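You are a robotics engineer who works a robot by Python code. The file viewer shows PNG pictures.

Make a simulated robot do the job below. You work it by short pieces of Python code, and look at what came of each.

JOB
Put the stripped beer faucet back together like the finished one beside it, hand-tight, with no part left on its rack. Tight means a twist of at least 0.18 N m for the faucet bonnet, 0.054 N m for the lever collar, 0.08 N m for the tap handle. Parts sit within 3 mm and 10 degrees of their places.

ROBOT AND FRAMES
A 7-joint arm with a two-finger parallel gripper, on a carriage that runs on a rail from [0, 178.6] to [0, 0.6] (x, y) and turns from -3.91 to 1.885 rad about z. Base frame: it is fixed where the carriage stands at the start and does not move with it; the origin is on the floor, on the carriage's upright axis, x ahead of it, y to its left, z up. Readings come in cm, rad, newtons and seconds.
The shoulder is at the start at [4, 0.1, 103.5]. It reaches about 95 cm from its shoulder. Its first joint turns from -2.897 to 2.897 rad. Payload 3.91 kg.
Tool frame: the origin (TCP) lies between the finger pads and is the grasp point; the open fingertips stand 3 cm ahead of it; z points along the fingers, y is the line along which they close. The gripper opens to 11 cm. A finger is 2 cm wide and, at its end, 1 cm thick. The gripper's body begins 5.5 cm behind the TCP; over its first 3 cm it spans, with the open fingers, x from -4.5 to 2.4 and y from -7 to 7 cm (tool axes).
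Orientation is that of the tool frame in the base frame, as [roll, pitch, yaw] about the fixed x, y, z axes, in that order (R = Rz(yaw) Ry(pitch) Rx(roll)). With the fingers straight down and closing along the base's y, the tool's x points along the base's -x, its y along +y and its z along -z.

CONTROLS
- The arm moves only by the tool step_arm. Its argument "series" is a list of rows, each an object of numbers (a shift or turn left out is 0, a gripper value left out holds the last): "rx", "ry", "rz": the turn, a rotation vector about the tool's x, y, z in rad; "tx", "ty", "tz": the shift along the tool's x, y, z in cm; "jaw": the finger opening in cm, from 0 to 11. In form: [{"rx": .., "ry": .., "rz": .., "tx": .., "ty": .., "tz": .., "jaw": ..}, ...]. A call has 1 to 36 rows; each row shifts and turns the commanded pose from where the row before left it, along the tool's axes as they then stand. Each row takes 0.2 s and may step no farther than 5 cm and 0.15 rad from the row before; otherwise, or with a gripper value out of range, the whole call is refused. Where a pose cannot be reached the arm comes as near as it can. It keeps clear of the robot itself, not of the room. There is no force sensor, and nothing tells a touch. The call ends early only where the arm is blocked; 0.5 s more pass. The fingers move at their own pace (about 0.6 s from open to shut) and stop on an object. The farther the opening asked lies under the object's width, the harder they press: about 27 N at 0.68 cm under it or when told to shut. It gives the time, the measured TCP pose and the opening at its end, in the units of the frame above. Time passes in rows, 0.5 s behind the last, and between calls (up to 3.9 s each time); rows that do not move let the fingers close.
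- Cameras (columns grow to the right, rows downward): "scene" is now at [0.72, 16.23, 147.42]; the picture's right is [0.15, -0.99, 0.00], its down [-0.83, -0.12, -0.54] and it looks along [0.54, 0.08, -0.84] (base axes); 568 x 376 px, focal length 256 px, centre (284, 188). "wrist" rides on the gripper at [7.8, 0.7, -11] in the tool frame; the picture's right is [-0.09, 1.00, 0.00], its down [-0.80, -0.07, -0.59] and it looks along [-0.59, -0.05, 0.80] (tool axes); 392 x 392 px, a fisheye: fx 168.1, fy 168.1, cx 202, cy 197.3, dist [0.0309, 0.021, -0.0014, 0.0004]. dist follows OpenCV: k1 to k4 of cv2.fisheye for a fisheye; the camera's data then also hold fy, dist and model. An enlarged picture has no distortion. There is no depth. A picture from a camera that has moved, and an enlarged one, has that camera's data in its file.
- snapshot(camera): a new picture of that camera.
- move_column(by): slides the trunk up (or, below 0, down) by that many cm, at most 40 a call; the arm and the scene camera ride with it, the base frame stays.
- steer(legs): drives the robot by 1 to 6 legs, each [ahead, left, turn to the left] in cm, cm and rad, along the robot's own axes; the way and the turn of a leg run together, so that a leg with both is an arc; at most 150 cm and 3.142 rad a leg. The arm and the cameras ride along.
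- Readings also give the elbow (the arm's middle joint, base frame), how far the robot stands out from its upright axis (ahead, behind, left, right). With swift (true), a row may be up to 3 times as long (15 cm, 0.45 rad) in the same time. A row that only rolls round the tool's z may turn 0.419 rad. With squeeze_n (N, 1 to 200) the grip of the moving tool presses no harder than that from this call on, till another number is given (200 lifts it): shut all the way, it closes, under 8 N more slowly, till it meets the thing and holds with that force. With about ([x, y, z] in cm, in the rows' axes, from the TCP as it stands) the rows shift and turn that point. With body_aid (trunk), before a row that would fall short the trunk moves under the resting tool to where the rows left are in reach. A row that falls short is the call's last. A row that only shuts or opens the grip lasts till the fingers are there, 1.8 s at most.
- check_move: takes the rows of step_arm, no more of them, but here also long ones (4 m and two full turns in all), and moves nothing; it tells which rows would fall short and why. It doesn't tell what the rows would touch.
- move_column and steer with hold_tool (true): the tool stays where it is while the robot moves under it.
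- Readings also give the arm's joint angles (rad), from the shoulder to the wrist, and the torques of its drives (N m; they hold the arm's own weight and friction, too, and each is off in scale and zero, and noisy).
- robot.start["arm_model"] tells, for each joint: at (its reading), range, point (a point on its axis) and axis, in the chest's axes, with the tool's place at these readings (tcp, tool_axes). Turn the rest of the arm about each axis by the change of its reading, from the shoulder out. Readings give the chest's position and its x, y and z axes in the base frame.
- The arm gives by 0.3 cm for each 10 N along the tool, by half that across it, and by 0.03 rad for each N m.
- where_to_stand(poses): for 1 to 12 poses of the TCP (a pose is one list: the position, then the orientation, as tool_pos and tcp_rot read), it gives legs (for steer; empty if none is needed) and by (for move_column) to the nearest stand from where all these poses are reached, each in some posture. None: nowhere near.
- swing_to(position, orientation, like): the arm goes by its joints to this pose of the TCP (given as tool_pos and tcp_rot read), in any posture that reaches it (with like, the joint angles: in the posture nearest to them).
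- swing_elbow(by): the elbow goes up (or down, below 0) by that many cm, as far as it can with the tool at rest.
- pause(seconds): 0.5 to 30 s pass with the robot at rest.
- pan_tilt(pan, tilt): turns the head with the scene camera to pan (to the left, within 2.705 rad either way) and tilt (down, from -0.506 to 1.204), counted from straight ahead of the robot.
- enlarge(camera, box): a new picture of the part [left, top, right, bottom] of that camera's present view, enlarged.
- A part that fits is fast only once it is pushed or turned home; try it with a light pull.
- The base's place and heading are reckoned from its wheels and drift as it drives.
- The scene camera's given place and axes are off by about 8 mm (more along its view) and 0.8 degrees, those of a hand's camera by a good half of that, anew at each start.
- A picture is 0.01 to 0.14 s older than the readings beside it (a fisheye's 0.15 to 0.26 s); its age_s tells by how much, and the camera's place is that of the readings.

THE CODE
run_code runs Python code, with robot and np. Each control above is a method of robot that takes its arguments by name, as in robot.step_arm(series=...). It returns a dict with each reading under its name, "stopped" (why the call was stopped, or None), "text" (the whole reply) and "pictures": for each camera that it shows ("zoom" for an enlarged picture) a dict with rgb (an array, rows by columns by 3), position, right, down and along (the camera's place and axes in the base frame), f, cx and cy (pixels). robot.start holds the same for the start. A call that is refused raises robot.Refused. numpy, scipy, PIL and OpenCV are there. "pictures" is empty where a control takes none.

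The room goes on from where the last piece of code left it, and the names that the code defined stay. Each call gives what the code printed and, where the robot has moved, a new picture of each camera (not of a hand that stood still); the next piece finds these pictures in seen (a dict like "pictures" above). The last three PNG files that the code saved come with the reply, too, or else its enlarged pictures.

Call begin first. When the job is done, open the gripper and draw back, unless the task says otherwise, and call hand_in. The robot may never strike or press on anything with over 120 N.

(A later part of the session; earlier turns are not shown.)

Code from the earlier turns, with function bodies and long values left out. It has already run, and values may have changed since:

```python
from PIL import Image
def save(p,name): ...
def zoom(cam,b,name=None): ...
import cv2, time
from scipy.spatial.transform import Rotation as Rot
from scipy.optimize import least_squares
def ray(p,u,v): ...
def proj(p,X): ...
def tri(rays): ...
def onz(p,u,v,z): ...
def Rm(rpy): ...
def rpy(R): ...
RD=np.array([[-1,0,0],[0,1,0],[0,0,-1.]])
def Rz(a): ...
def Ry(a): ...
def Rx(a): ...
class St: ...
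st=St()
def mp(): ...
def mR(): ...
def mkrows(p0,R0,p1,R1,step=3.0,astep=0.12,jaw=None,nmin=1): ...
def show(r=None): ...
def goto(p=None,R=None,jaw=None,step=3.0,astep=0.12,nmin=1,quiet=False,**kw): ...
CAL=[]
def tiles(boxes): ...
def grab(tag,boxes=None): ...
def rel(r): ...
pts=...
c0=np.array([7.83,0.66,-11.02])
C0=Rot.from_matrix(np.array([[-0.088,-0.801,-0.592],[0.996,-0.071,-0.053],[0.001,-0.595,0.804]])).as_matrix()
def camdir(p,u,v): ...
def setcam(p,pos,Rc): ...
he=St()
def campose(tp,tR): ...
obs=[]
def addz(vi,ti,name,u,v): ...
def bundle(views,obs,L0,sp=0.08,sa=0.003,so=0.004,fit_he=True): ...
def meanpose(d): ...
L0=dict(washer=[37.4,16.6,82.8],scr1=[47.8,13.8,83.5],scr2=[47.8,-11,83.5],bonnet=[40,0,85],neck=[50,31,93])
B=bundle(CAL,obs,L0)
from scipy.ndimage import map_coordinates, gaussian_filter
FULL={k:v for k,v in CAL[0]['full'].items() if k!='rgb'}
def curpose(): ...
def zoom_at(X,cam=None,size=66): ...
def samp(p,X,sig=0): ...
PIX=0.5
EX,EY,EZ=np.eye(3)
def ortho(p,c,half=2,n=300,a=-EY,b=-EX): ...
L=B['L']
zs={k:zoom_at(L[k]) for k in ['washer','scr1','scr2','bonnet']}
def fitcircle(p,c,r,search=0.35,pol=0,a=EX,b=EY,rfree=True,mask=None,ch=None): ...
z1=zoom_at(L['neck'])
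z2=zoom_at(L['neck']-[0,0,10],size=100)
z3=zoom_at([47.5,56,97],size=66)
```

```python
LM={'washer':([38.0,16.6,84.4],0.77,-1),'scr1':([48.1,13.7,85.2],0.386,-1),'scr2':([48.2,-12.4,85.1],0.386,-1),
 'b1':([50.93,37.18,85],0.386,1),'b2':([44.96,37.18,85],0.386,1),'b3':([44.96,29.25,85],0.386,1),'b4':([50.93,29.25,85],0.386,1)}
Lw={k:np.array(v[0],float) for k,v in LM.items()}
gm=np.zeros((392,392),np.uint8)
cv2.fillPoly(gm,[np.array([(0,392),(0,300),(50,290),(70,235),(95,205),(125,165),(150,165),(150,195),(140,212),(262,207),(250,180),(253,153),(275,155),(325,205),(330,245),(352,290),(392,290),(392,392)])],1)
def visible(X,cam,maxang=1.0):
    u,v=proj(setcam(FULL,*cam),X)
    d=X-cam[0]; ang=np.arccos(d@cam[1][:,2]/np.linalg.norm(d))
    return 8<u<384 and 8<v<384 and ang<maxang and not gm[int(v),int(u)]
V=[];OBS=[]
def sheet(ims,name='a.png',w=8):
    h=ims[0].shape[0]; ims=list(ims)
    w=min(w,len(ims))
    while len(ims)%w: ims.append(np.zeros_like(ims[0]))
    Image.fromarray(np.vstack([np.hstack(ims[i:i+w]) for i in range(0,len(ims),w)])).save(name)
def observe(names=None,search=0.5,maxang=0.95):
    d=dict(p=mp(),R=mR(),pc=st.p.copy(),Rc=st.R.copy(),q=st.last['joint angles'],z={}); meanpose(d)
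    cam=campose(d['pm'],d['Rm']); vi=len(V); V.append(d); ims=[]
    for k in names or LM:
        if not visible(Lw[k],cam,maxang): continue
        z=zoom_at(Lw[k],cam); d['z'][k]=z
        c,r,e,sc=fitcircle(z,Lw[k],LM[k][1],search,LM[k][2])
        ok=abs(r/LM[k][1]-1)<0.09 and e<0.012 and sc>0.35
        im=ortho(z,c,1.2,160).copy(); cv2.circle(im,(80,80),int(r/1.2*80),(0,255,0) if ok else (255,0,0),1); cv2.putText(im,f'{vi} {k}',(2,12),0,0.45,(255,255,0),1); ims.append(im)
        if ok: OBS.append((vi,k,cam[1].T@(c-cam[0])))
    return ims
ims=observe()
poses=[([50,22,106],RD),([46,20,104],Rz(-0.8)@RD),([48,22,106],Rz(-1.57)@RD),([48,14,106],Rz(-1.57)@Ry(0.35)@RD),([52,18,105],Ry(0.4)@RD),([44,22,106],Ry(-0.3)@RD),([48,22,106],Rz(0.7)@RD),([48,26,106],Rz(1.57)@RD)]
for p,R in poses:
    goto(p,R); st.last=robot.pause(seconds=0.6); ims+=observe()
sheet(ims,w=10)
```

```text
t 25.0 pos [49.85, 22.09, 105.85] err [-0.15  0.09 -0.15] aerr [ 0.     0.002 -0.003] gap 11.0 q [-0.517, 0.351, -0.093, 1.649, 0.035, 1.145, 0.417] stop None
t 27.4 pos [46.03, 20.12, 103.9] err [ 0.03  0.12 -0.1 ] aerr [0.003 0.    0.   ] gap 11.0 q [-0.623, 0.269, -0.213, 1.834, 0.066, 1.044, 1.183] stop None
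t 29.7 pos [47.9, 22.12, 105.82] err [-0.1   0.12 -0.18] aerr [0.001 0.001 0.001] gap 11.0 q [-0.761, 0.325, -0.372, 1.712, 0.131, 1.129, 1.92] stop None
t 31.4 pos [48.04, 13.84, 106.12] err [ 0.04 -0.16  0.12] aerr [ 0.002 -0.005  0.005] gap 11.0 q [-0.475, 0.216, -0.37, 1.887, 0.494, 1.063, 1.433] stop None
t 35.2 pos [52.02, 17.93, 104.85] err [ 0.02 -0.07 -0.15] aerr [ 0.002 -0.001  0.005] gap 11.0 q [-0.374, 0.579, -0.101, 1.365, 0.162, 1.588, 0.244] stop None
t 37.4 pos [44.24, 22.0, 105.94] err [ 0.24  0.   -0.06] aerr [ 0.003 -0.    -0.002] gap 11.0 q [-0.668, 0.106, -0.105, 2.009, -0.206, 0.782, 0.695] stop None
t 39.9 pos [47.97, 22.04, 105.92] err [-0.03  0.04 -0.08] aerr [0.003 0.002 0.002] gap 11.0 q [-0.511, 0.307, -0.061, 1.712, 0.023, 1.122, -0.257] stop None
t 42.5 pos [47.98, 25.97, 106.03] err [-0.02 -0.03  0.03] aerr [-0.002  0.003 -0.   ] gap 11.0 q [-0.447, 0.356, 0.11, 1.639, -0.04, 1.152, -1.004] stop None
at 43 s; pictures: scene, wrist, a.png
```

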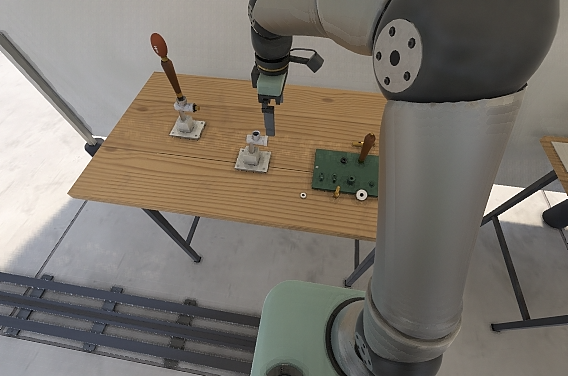

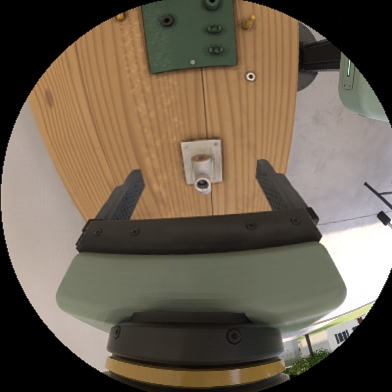

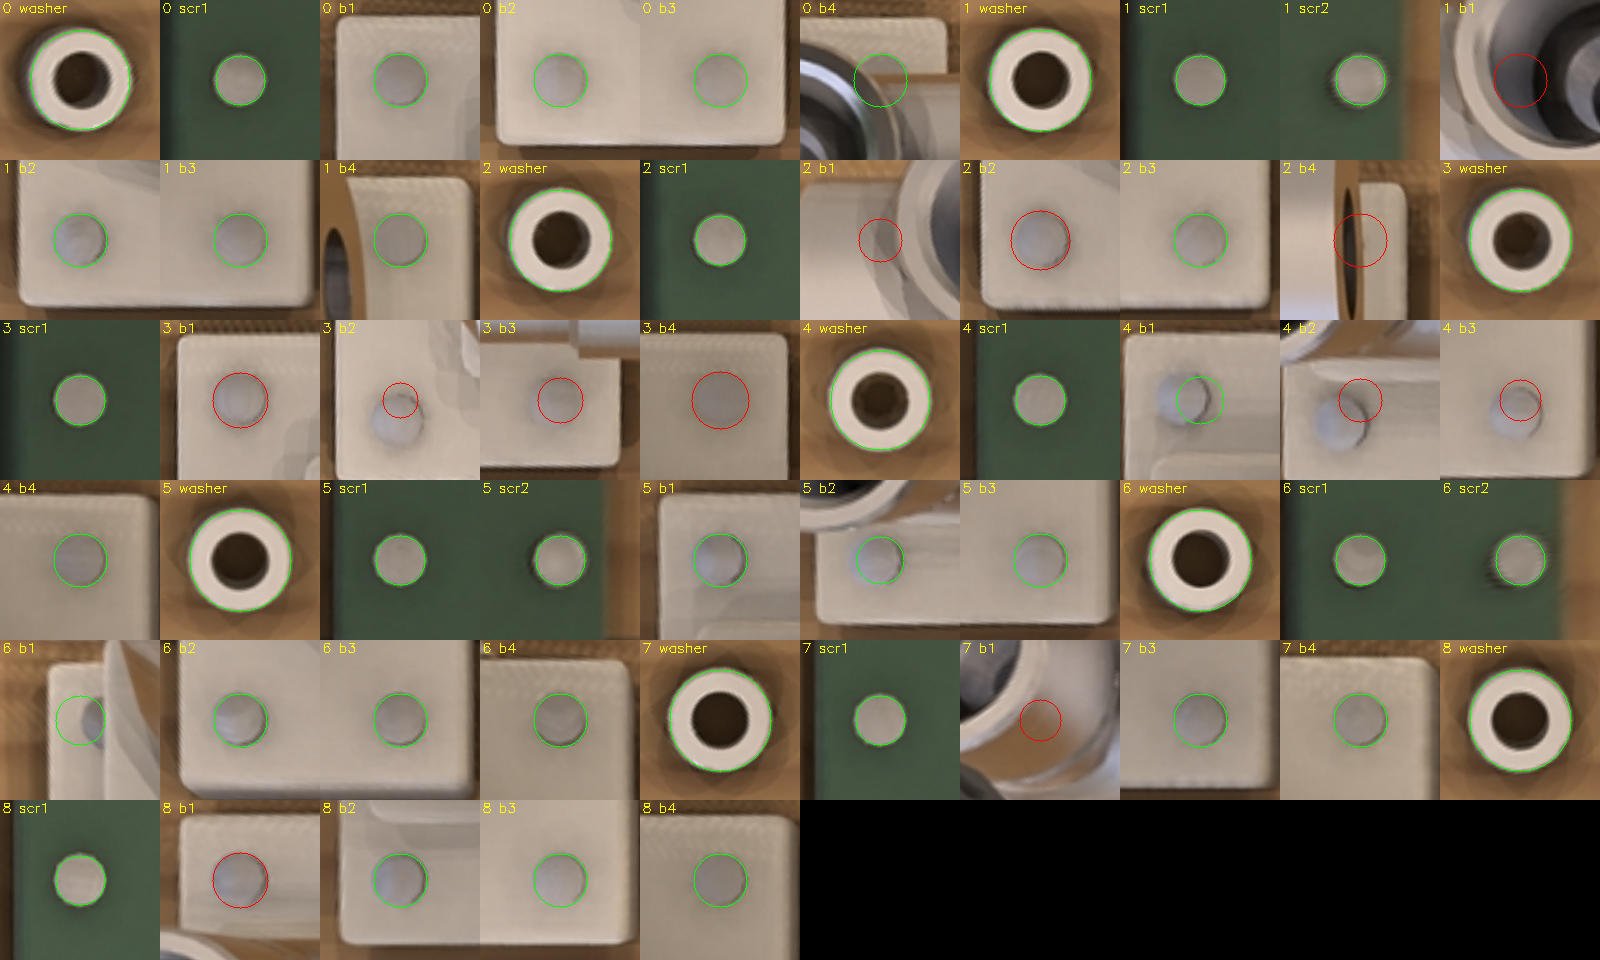

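```python
bad={(0,'b4'),(4,'b1'),(6,'b1'),(5,'b2')}
OBS=[o for o in OBS if (o[0],o[1]) not in bad]
B=bundle(V,OBS,Lw,so=0.0006)
print(B['c'],Rot.from_matrix(B['C']@C0.T).as_rotvec(),B['sd'])
for k,v in B['L'].items(): print(k,v)
print(B['e']*1000)
for k,v in B['d'].items(): print(k,v[:3],v[3:]*1000, 'true-cmd',B['tp'][k]-V[k]['pc'],'true-read',B['tp'][k]-V[k]['p'], Rot.from_matrix(B['tR'][k]@V[k]['Rc'].T).as_rotvec()*1000)
```

```text
[  7.448   0.884 -11.347] [-0.006  0.    -0.005] [0.126 0.112 0.268 0.003 0.004 0.005]
b1 [50.976 37.653 84.897]
b2 [44.949 37.644 84.882]
b3 [44.959 29.616 84.899]
b4 [50.979 29.62  84.907]
scr1 [48.    13.657 85.164]
scr2 [ 48.048 -12.587  85.202]
washer [37.807 16.628 84.402]
[0.084 0.134 0.109 0.061 0.054 0.151 0.203 0.042 0.157 0.181 0.105 0.214 0.221 0.242 0.064 0.063 0.151 0.281 0.268 0.181 0.112 0.088 0.126 0.095 0.256 0.027
 0.091 0.115 0.178 0.127 0.167 0.09  0.195 0.226 0.04  0.057 0.123 0.197 0.085]
0 [-0.037 -0.012 -0.002] [-0.64   1.074 -0.298] true-cmd [-0.057  0.038 -0.037] true-read [-0.017 -0.062  0.033] [-6.231  5.076 -0.878]
1 [-0.036 -0.001  0.009] [0.428 1.324 1.595] true-cmd [-0.101  0.049 -0.051] true-read [ 0.029 -0.051  0.069] [-1.165  3.325 -0.994]
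2 [ 0.029  0.02  -0.044] [ 0.495 -0.946 -0.078] true-cmd [ 0.044  0.095 -0.099] true-read [ 0.014 -0.055  0.011] [2.21  0.158 3.33 ]
3 [-0.018 -0.019  0.003] [-0.579  0.612  0.14 ] true-cmd [-0.053  0.016 -0.097] true-read [ 0.017 -0.054  0.103] [0.423 0.208 3.547]
4 [-0.003 -0.008  0.089] [ 0.86   0.246 -0.612] true-cmd [ 0.012 -0.093  0.149] true-read [-0.018  0.077  0.029] [ 0.883 -5.01   4.876]
5 [ 0.031 -0.034  0.016] [ 0.464 -0.792  0.552] true-cmd [ 0.041 -0.069 -0.069] true-read [0.021 0.001 0.101] [1.008 0.208 1.914]
6 [ 0.021  0.038 -0.034] [-0.174 -0.815 -1.79 ] true-cmd [ 0.126  0.028 -0.064] true-read [-0.084  0.048 -0.004] [4.218 3.183 0.153]
7 [ 0.028  0.002 -0.029] [ 0.055 -0.648  0.577] true-cmd [ 0.008 -0.003 -0.079] true-read [0.048 0.007 0.021] [3.445 0.905 2.173]
8 [-0.017  0.013  0.   ] [-0.031  0.495 -0.39 ] true-cmd [-0.032  0.003  0.005] true-read [-0.002  0.023 -0.005] [ 0.973  3.086 -1.796]
at 43 s; pictures: none, as the robot has not moved
```

```python
he.c=B['c'].copy(); he.C=B['C'].copy(); Lw.update(B['L'])
goto([48,22,106],RD)
FG={}
def tcam(): return he.c,he.C
for j in (11,8,5,3,1.5,0):
    goto(jaw=j,nmin=5,quiet=True); st.last=robot.pause(seconds=0.5); g=st.last['finger_gap']; print(j,g)
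    FG[j]=(g,[zoom_at(np.array([0,s*g/2,1.2]),tcam()) for s in (-1,1)])
sheet([FG[j][1][s] for j in FG for s in (0,1)],w=4)
```

```text
t 46.2 pos [48.07, 21.84, 105.82] err [ 0.07 -0.16 -0.18] aerr [ 0.004 -0.001 -0.007] gap 11.0 q [-0.574, 0.309, -0.147, 1.714, 0.052, 1.121, 0.417] stop None
11 11.0
8 8.01
5 4.99
3 2.98
1.5 1.49
0 0.01
Traceback (most recent call last):
  File "code14", line 9, in <module>
    sheet([FG[j][1][s] for j in FG for s in (0,1)],w=4)
    ~~~~~^^^^^^^^^^^^^^^^^^^^^^^^^^^^^^^^^^^^^^^^^^^^^^
  File "code12", line 13, in sheet
    h=ims[0].shape[0]; ims=list(ims)
      ^^^^^^^^^^^^
AttributeError: 'dict' object has no attribute 'shape'
at 57 s; pictures: scene, wrist, 161_zoom.png, 164_zoom.png, 165_zoom.png
```

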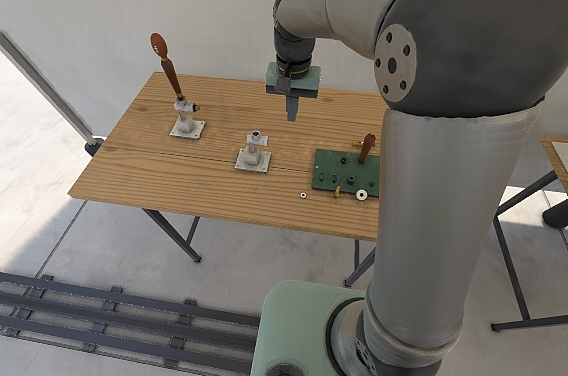

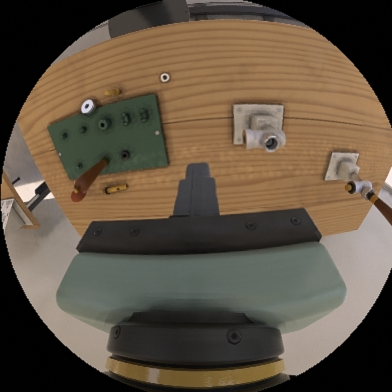

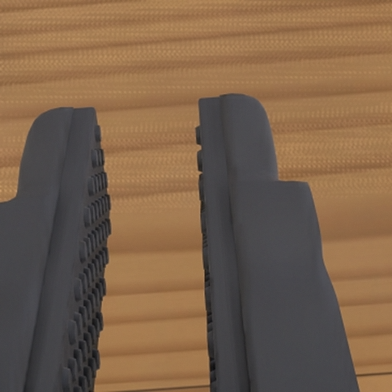

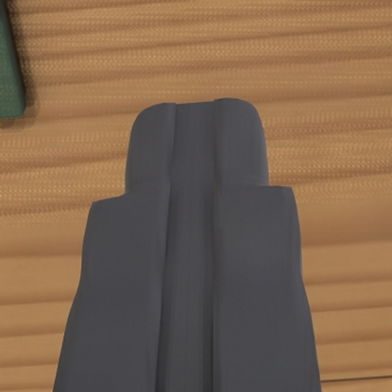

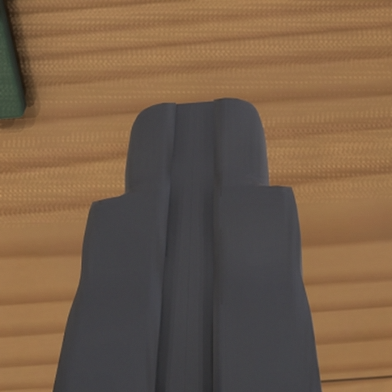

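```python
def draw(p,segs,col=(0,255,0),im=None,scale=1):
    if im is None:
        im=p['rgb'].copy()
        if scale!=1: im=cv2.resize(im,None,fx=scale,fy=scale,interpolation=cv2.INTER_CUBIC)
    for s in segs:
        uv=proj(p,np.array(s,float))*scale-0.5
        if np.abs(uv).max()<1e4: cv2.polylines(im,[np.round(uv*16).astype(np.int32)],False,col,1,cv2.LINE_AA,4)
    return im
ims=[]
for j in (11,8,5,3):
    for s in (0,1):
        g=FG[j][0]; y=(2*s-1)*g/2
        ims.append(draw(FG[j][1][s],[[(-1,y,-2),(-1,y,3),(1,y,3),(1,y,-2)],[(-1,y,0),(1,y,0)]]))
sheet(ims,w=4)
```

```text
at 57 s; pictures: a.png
```

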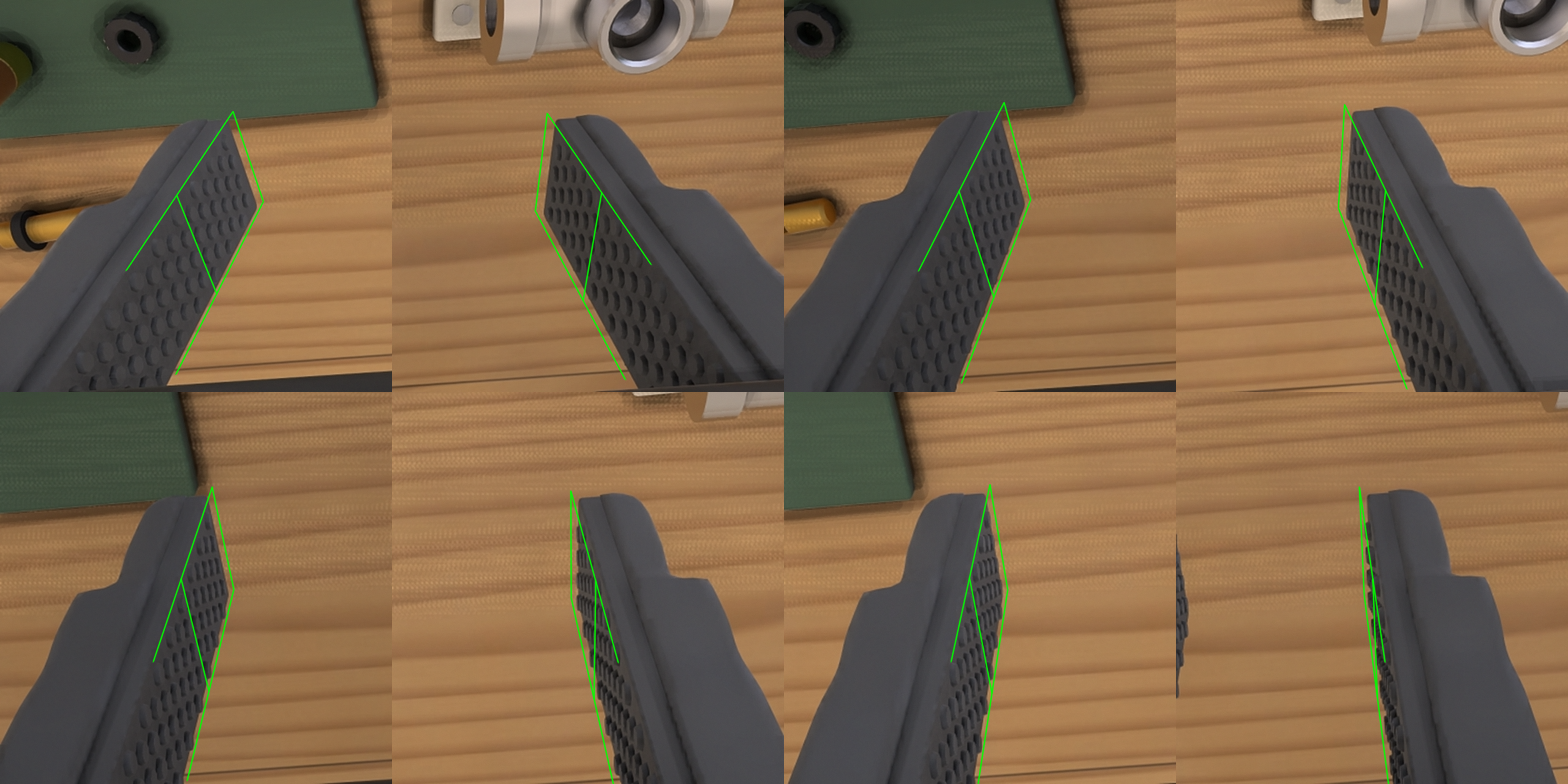

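```python
def crop(im,u,v,h=20,s=6,gain=1.0,grid=True):
    u=int(u);v=int(v)
    pad=cv2.copyMakeBorder(im,h,h,h,h,cv2.BORDER_CONSTANT)
    c=pad[v:v+2*h,u:u+2*h].astype(float)*gain
    c=cv2.resize(c.clip(0,255).astype(np.uint8),None,fx=s,fy=s,interpolation=cv2.INTER_CUBIC)
    if grid:
        cv2.line(c,(h*s,0),(h*s,8),(0,255,0),1);cv2.line(c,(0,h*s),(8,h*s),(0,255,0),1); cv2.circle(c,(h*s,h*s),1,(255,0,0),-1)
    return c
pk={(11,0):[(229,121),(257,207)],(11,1):[(163,120),(152,213)],(8,0):[(215,112),(241,201)],(8,1):[(175,111),(170,214)],(5,0):[(207,104),(228,198)],(5,1):[(187,106),(186,206)],(3,0):[(201,102),(220,198)],(3,1):[(191,102),(193,200)]}
sheet([crop(FG[j][1][s]['rgb'],*pk[j,s][k],h=16,s=6,gain=1.6) for k in (0,1) for (j,s) in pk],w=8)
```

```text
at 57 s; pictures: a.png
```

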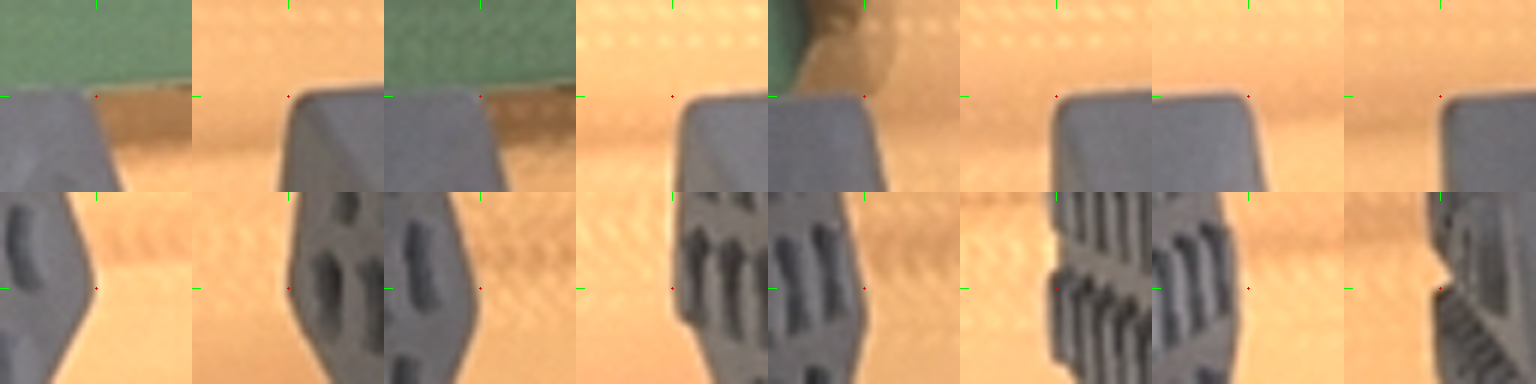

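```python
FOBS=[]
for (j,s),uv in {(11,0):(227.5,120),(11,1):(163.6,119.4),(8,0):(214.3,110.8),(8,1):(176.8,111.6),(5,0):(206.8,103.5),(5,1):(187,106.1),(3,0):(200.5,101.5),(3,1):(191.5,102.3)}.items():
    FOBS.append((j,2*s-1,1,camdir(FG[j][1][s],*uv)))
for (j,s),uv in {(11,0):(257.1,207.7),(11,1):(151.8,213.3),(8,0):(241.2,203.8),(5,0):(228.7,202)}.items():
    FOBS.append((j,2*s-1,-1,camdir(FG[j][1][s],*uv)))
def chk(p,R): print(robot.check_move(series=mkrows(st.p,st.R,np.array(p,float),R,step=5,astep=0.15))['text'])
goto([38,33,106],Ry(-0.9)@RD,jaw=11)
st.last=robot.pause(seconds=0.6)
ims=observe()
sheet(ims,'b.png')
zs=[zoom_at([47.7,32,z]) for z in (94,88)]
SV=[zs]
sheet([z['rgb'][::-1,::-1] for z in zs],'a.png')
chk([36,58,103],Ry(-0.9)@RD)
```

```text
t 59.4 pos [38.06, 33.34, 105.85] err [ 0.06  0.34 -0.15] aerr [0.003 0.004 0.003] gap 11.02 q [-1.168, 0.134, -0.105, 2.192, -1.281, 0.777, 2.028] stop None
every row is in reach
at 60 s; pictures: scene, wrist, b.png, a.png
```

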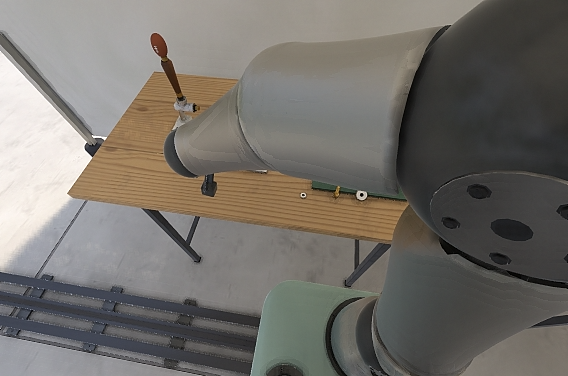

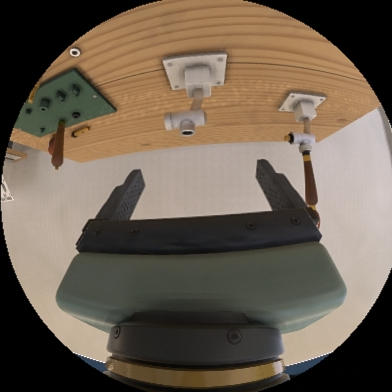

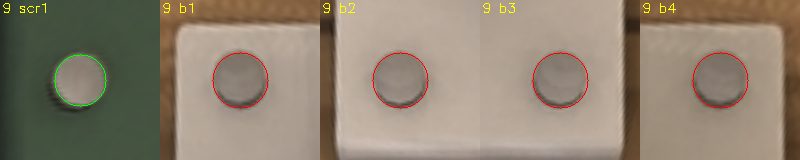

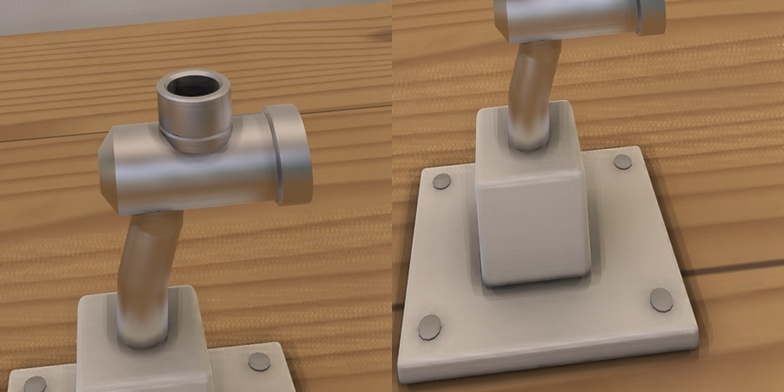

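```python
for k in ('b1','b2','b3','b4'): LM[k]=(LM[k][0],0.405,1)
d=V[-1]; cam=campose(d['pm'],d['Rm'])
for k in ('b1','b2','b3','b4'):
    c,r,e,sc=fitcircle(d['z'][k],Lw[k],0.405,0.5,1); OBS.append((len(V)-1,k,cam[1].T@(c-cam[0]))); print(c,r,e)
goto([36,57,102],Ry(-0.9)@RD)
st.last=robot.pause(seconds=0.6)
FZ1=[zoom_at([47.7,58,z]) for z in (88,95,101,107)]
sheet([cv2.resize(z['rgb'][::-1,::-1],None,fx=2,fy=2,interpolation=cv2.INTER_CUBIC) for z in FZ1],'a.png',w=2)
```

```text
[50.953 37.573 84.897] 0.42631436435708087 0.008286605490210822
[44.948 37.571 84.882] 0.42324674783278365 0.005176615813812965
[44.939 29.53  84.899] 0.42256721256187924 0.005305323961014499
[50.972 29.544 84.907] 0.4304453029296122 0.005915933669760898
t 62.3 pos [36.03, 57.13, 101.69] err [ 0.03  0.13 -0.31] aerr [ 0.001 -0.001 -0.003] gap 11.02 q [-1.323, 0.682, -0.038, 1.456, -1.049, 1.021, 1.895] stop None
at 63 s; pictures: scene, wrist, a.png
```

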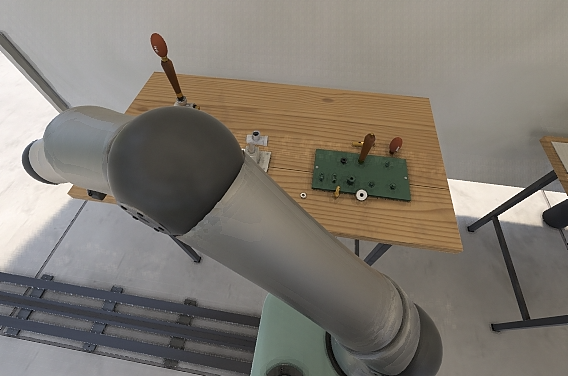

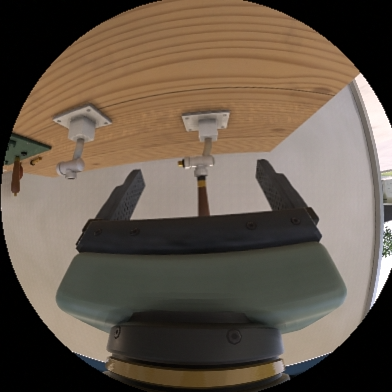

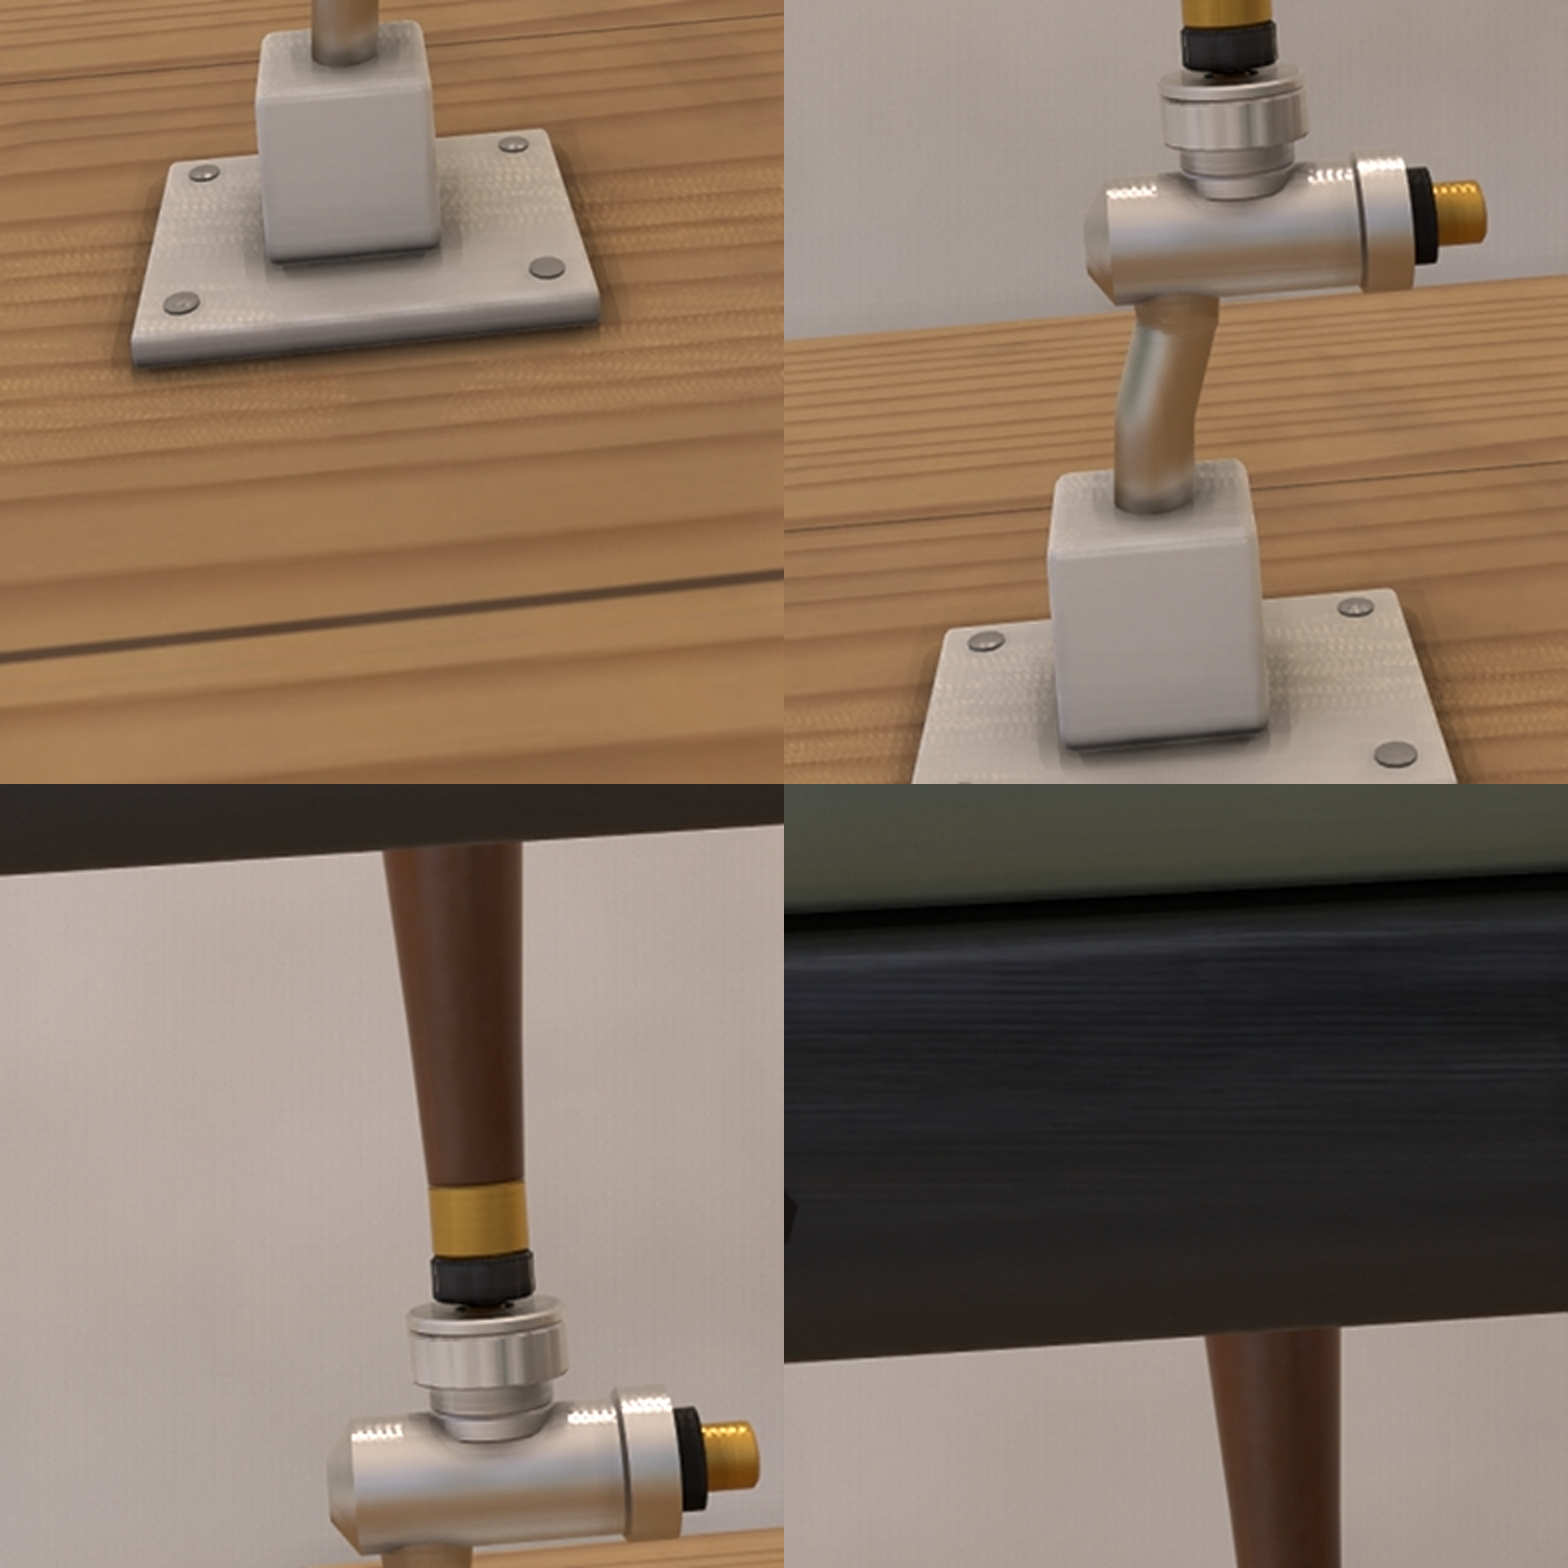

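```python
for k,uv in dict(f1=(204,173),f4=(513,144),f2=(181,302),f3=(547,266)).items():
    X=onz(FZ1[0],392-uv[0]/2,392-uv[1]/2,84.9); print(k,X); LM[k]=(X,0.405,1); Lw[k]=X
ims=observe(['f1','f2','f3','f4','b1','b2','b3','b4'],maxang=1.1)
FC=np.mean([Lw[k] for k in ('f1','f2','f3','f4')],0); print(FC, np.mean([Lw[k] for k in ('b1','b2','b3','b4')],0))
goto([40,57,118],Ry(-1.1)@RD)
st.last=robot.pause(seconds=0.6)
FZ2=[zoom_at([FC[0],FC[1]-2,z]) for z in (101,109,117,120)]
ims+=observe(['f1','f2','f3','f4'],maxang=1.1)
sheet(ims,'b.png')
sheet([cv2.resize(z['rgb'][::-1,::-1],None,fx=2,fy=2,interpolation=cv2.INTER_CUBIC) for z in FZ2],'a.png',w=2)
```

```text
f1 [61.191 62.509 84.9  ]
f4 [61.228 54.449 84.9  ]
f2 [55.185 62.517 84.9  ]
f3 [55.225 54.427 84.9  ]
[58.207 58.475 84.9  ] [47.966 33.633 84.896]
t 64.6 pos [40.18, 57.18, 118.01] err [0.18 0.18 0.01] aerr [ 0.004 -0.     0.001] gap 11.02 q [-1.321, 0.583, -0.089, 1.255, -1.115, 1.152, 1.672] stop None
at 65 s; pictures: scene, wrist, b.png, a.png
```

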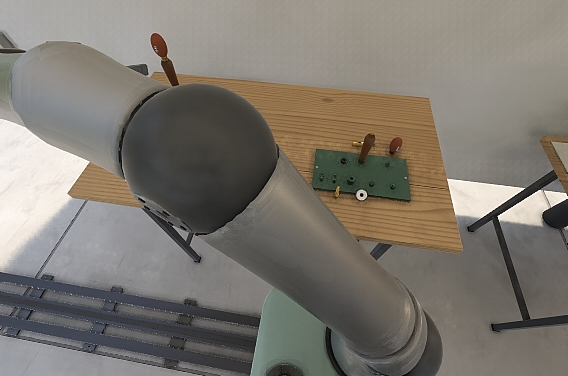

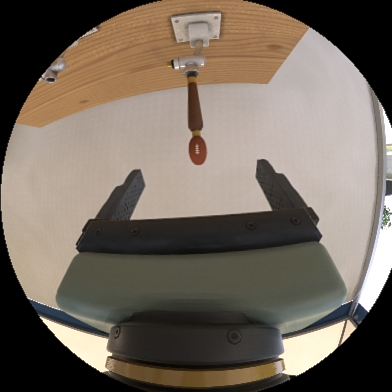

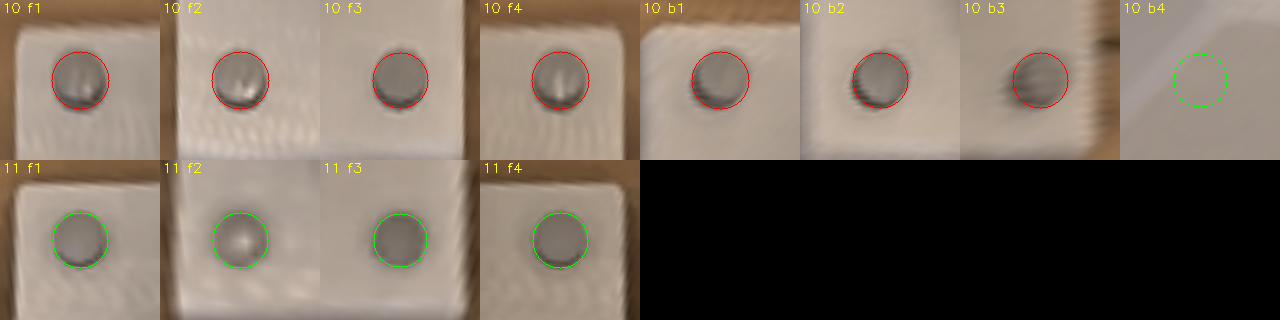

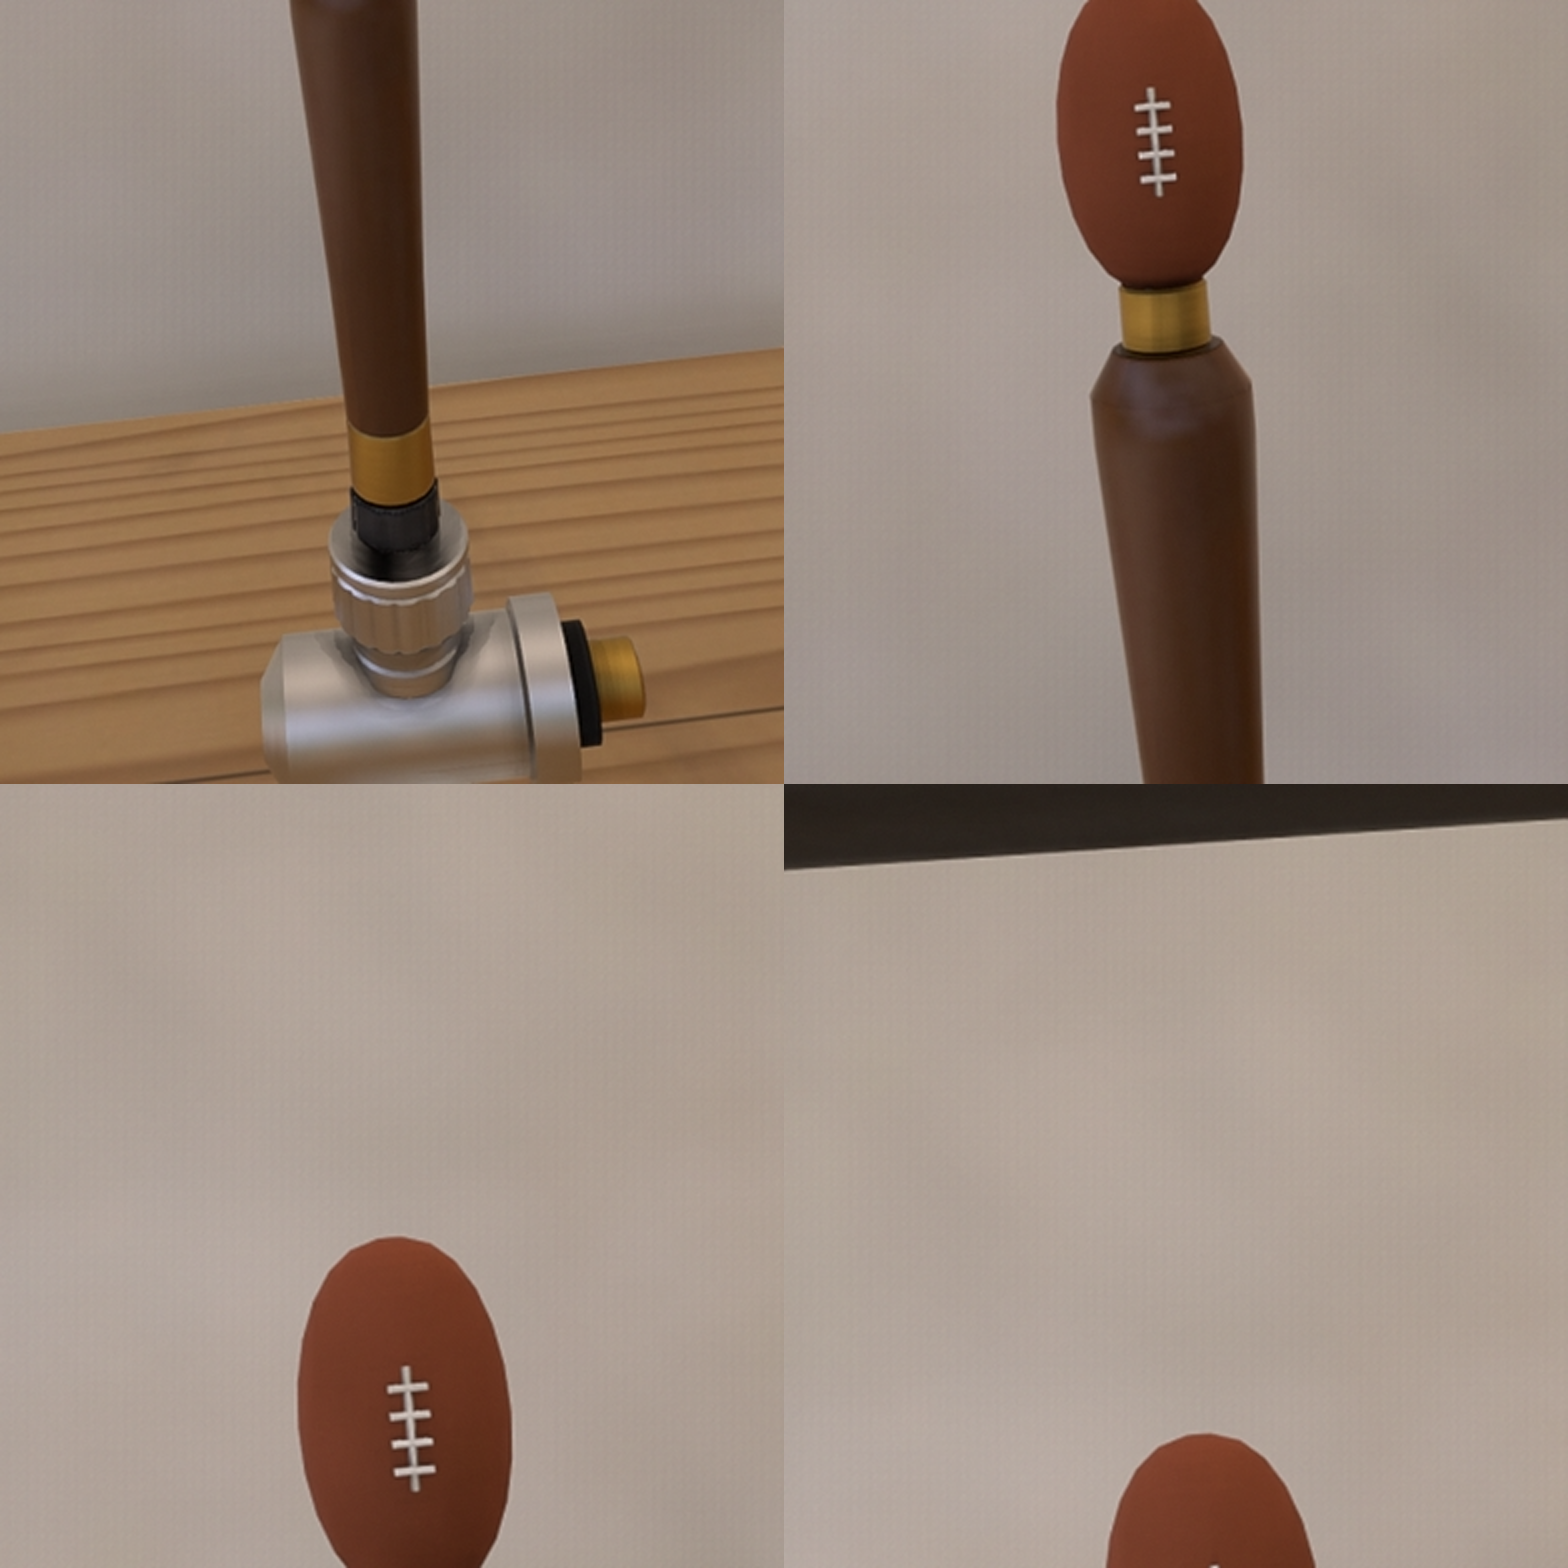

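```python
OBS=[o for o in OBS if (o[0],o[1])!=(10,'b4')]
d=V[10]; cam=campose(d['pm'],d['Rm'])
for k in ('f1','f2','f3','f4','b1','b2'):
    c,r,e,sc=fitcircle(d['z'][k],Lw[k],0.405,0.5,1); OBS.append((10,k,cam[1].T@(c-cam[0])))
goto([49,56.5,101],Ry(-0.9)@RD)
st.last=robot.pause(seconds=0.6)
FZ3=[zoom_at([FC[0],FC[1]-2,z]) for z in (95.5,99)]
ims=observe(['f1','f2','f3','f4'],maxang=1.1)
sheet(ims,'b.png')
def gridim(z,c,half,a=-EY,b=-EZ,n=900,step=0.5,gain=1.0,lines=True):
    im=(ortho(z,c,half,n,a,b).astype(float)*gain).clip(0,255).astype(np.uint8)
    c=np.array(c,float)
    for ax,horiz in ((a,True),(b,False)):
        k=np.argmax(abs(ax)); sg=np.sign(ax[k]); c0_=c@ax*sg
        for t in np.arange(np.ceil((c0_-half)/step)*step,c0_+half,step):
            px=int(round(((t-c0_)*sg+half)/(2*half)*n-0.5)); major=abs(t-round(t))<1e-6
            L_=14 if major else 7
            if horiz:
                cv2.line(im,(px,0),(px,L_),(0,255,0),1)
                if major: cv2.putText(im,f'{t:.0f}',(px+2,26),0,0.45,(0,255,0),1)
            else:
                cv2.line(im,(0,px),(L_,px),(0,255,0),1)
                if major: cv2.putText(im,f'{t:.0f}',(16,px+4),0,0.45,(0,255,0),1)
    return im
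sheet([gridim(FZ3[0],[FC[0],56,96],5,n=780),gridim(FZ3[1],[FC[0],56,99],5,n=780)],'a.png')
```

```text
t 67.0 pos [48.75, 56.48, 100.8] err [-0.25 -0.02 -0.2 ] aerr [ 0.     0.001 -0.004] gap 11.02 q [-1.141, 0.801, -0.068, 1.265, -1.021, 0.894, 1.709] stop None
at 68 s; pictures: scene, wrist, b.png, a.png
```

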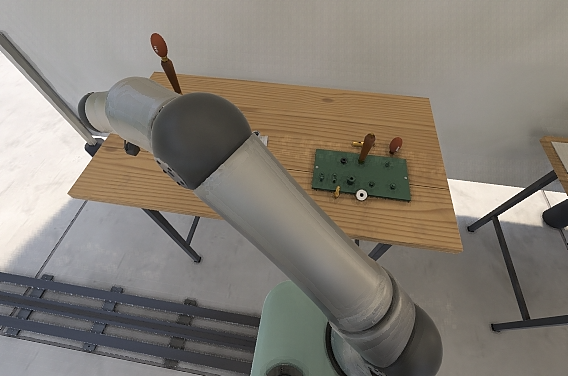

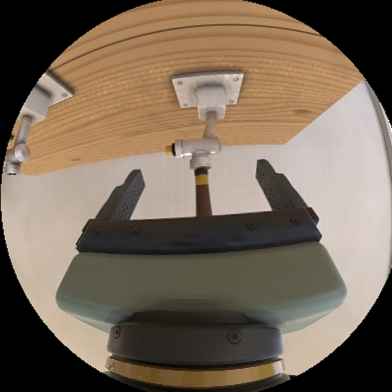

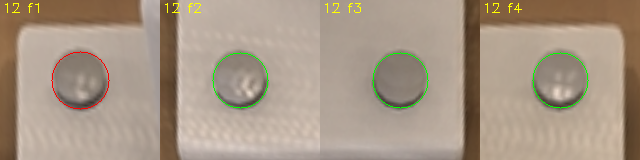

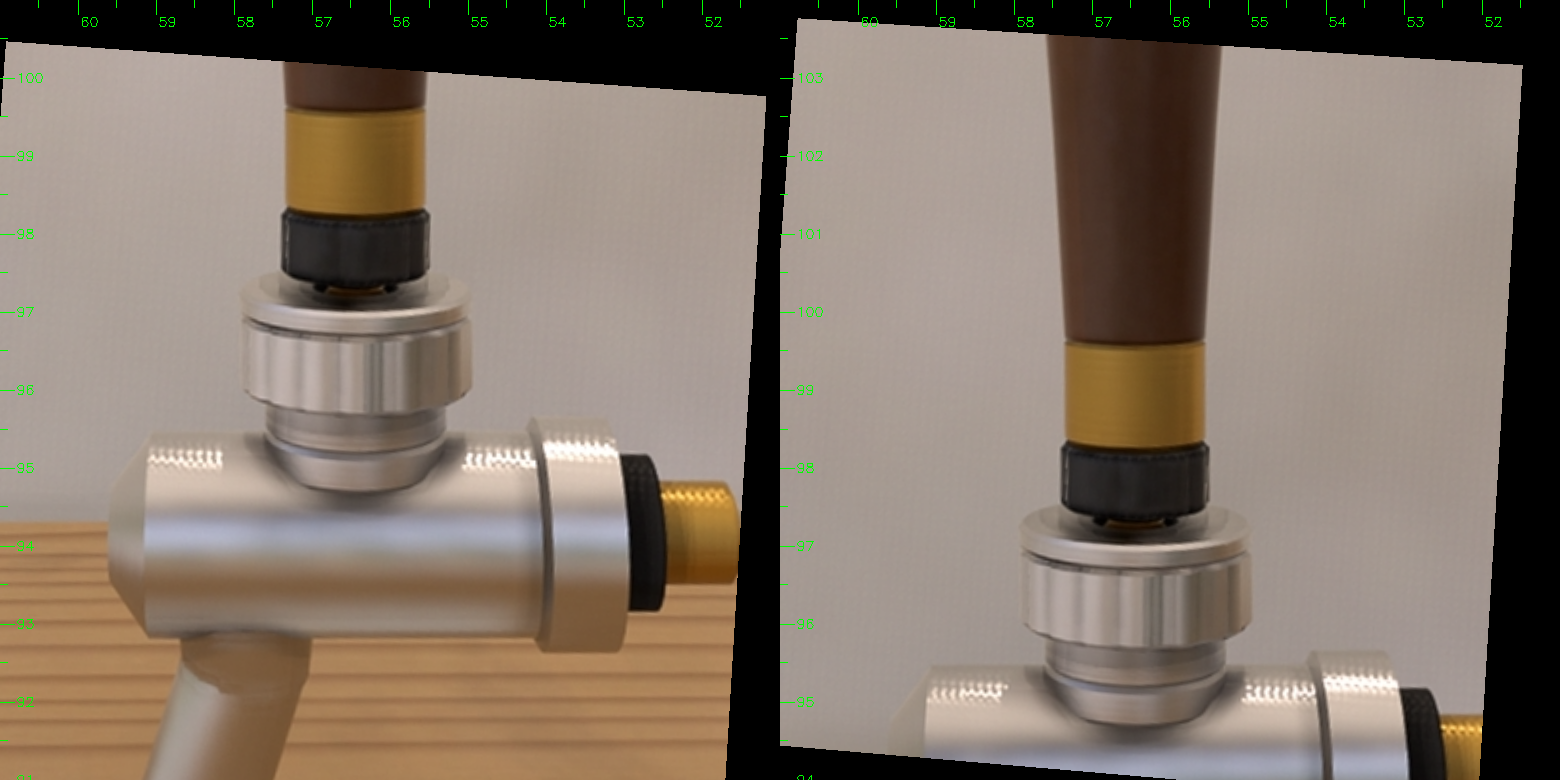

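```python
goto([38,52,108],Ry(-0.9)@RD)
goto([42,30,110],Ry(-0.3)@RD)
goto([56,10,109],Rz(-1.57)@RD)
st.last=robot.pause(seconds=0.6)
ims=observe()
sheet(ims,'b.png')
zz=zoom_at([58,0.5,84.6])
sheet([cv2.resize(zz['rgb'],(780,780),interpolation=cv2.INTER_CUBIC),gridim(zz,[58,0.5,84.6],6,b=-EX,n=780)])
```

```text
t 69.1 pos [37.97, 51.96, 108.03] err [-0.03 -0.04  0.03] aerr [ 0.     0.001 -0.002] gap 11.02 q [-1.285, 0.504, -0.063, 1.578, -1.026, 0.997, 1.801] stop None
t 71.2 pos [42.22, 30.14, 109.92] err [ 0.22  0.14 -0.08] aerr [-0.002  0.005  0.005] gap 11.02 q [-0.747, 0.154, 0.003, 1.831, -0.248, 0.951, 0.871] stop None
t 74.5 pos [55.92, 9.85, 109.0] err [-0.08 -0.15  0.  ] aerr [-0.001  0.003  0.001] gap 11.02 q [-0.417, 0.393, -0.314, 1.517, 0.122, 1.255, 1.655] stop None
at 75 s; pictures: scene, wrist, b.png, a.png
```

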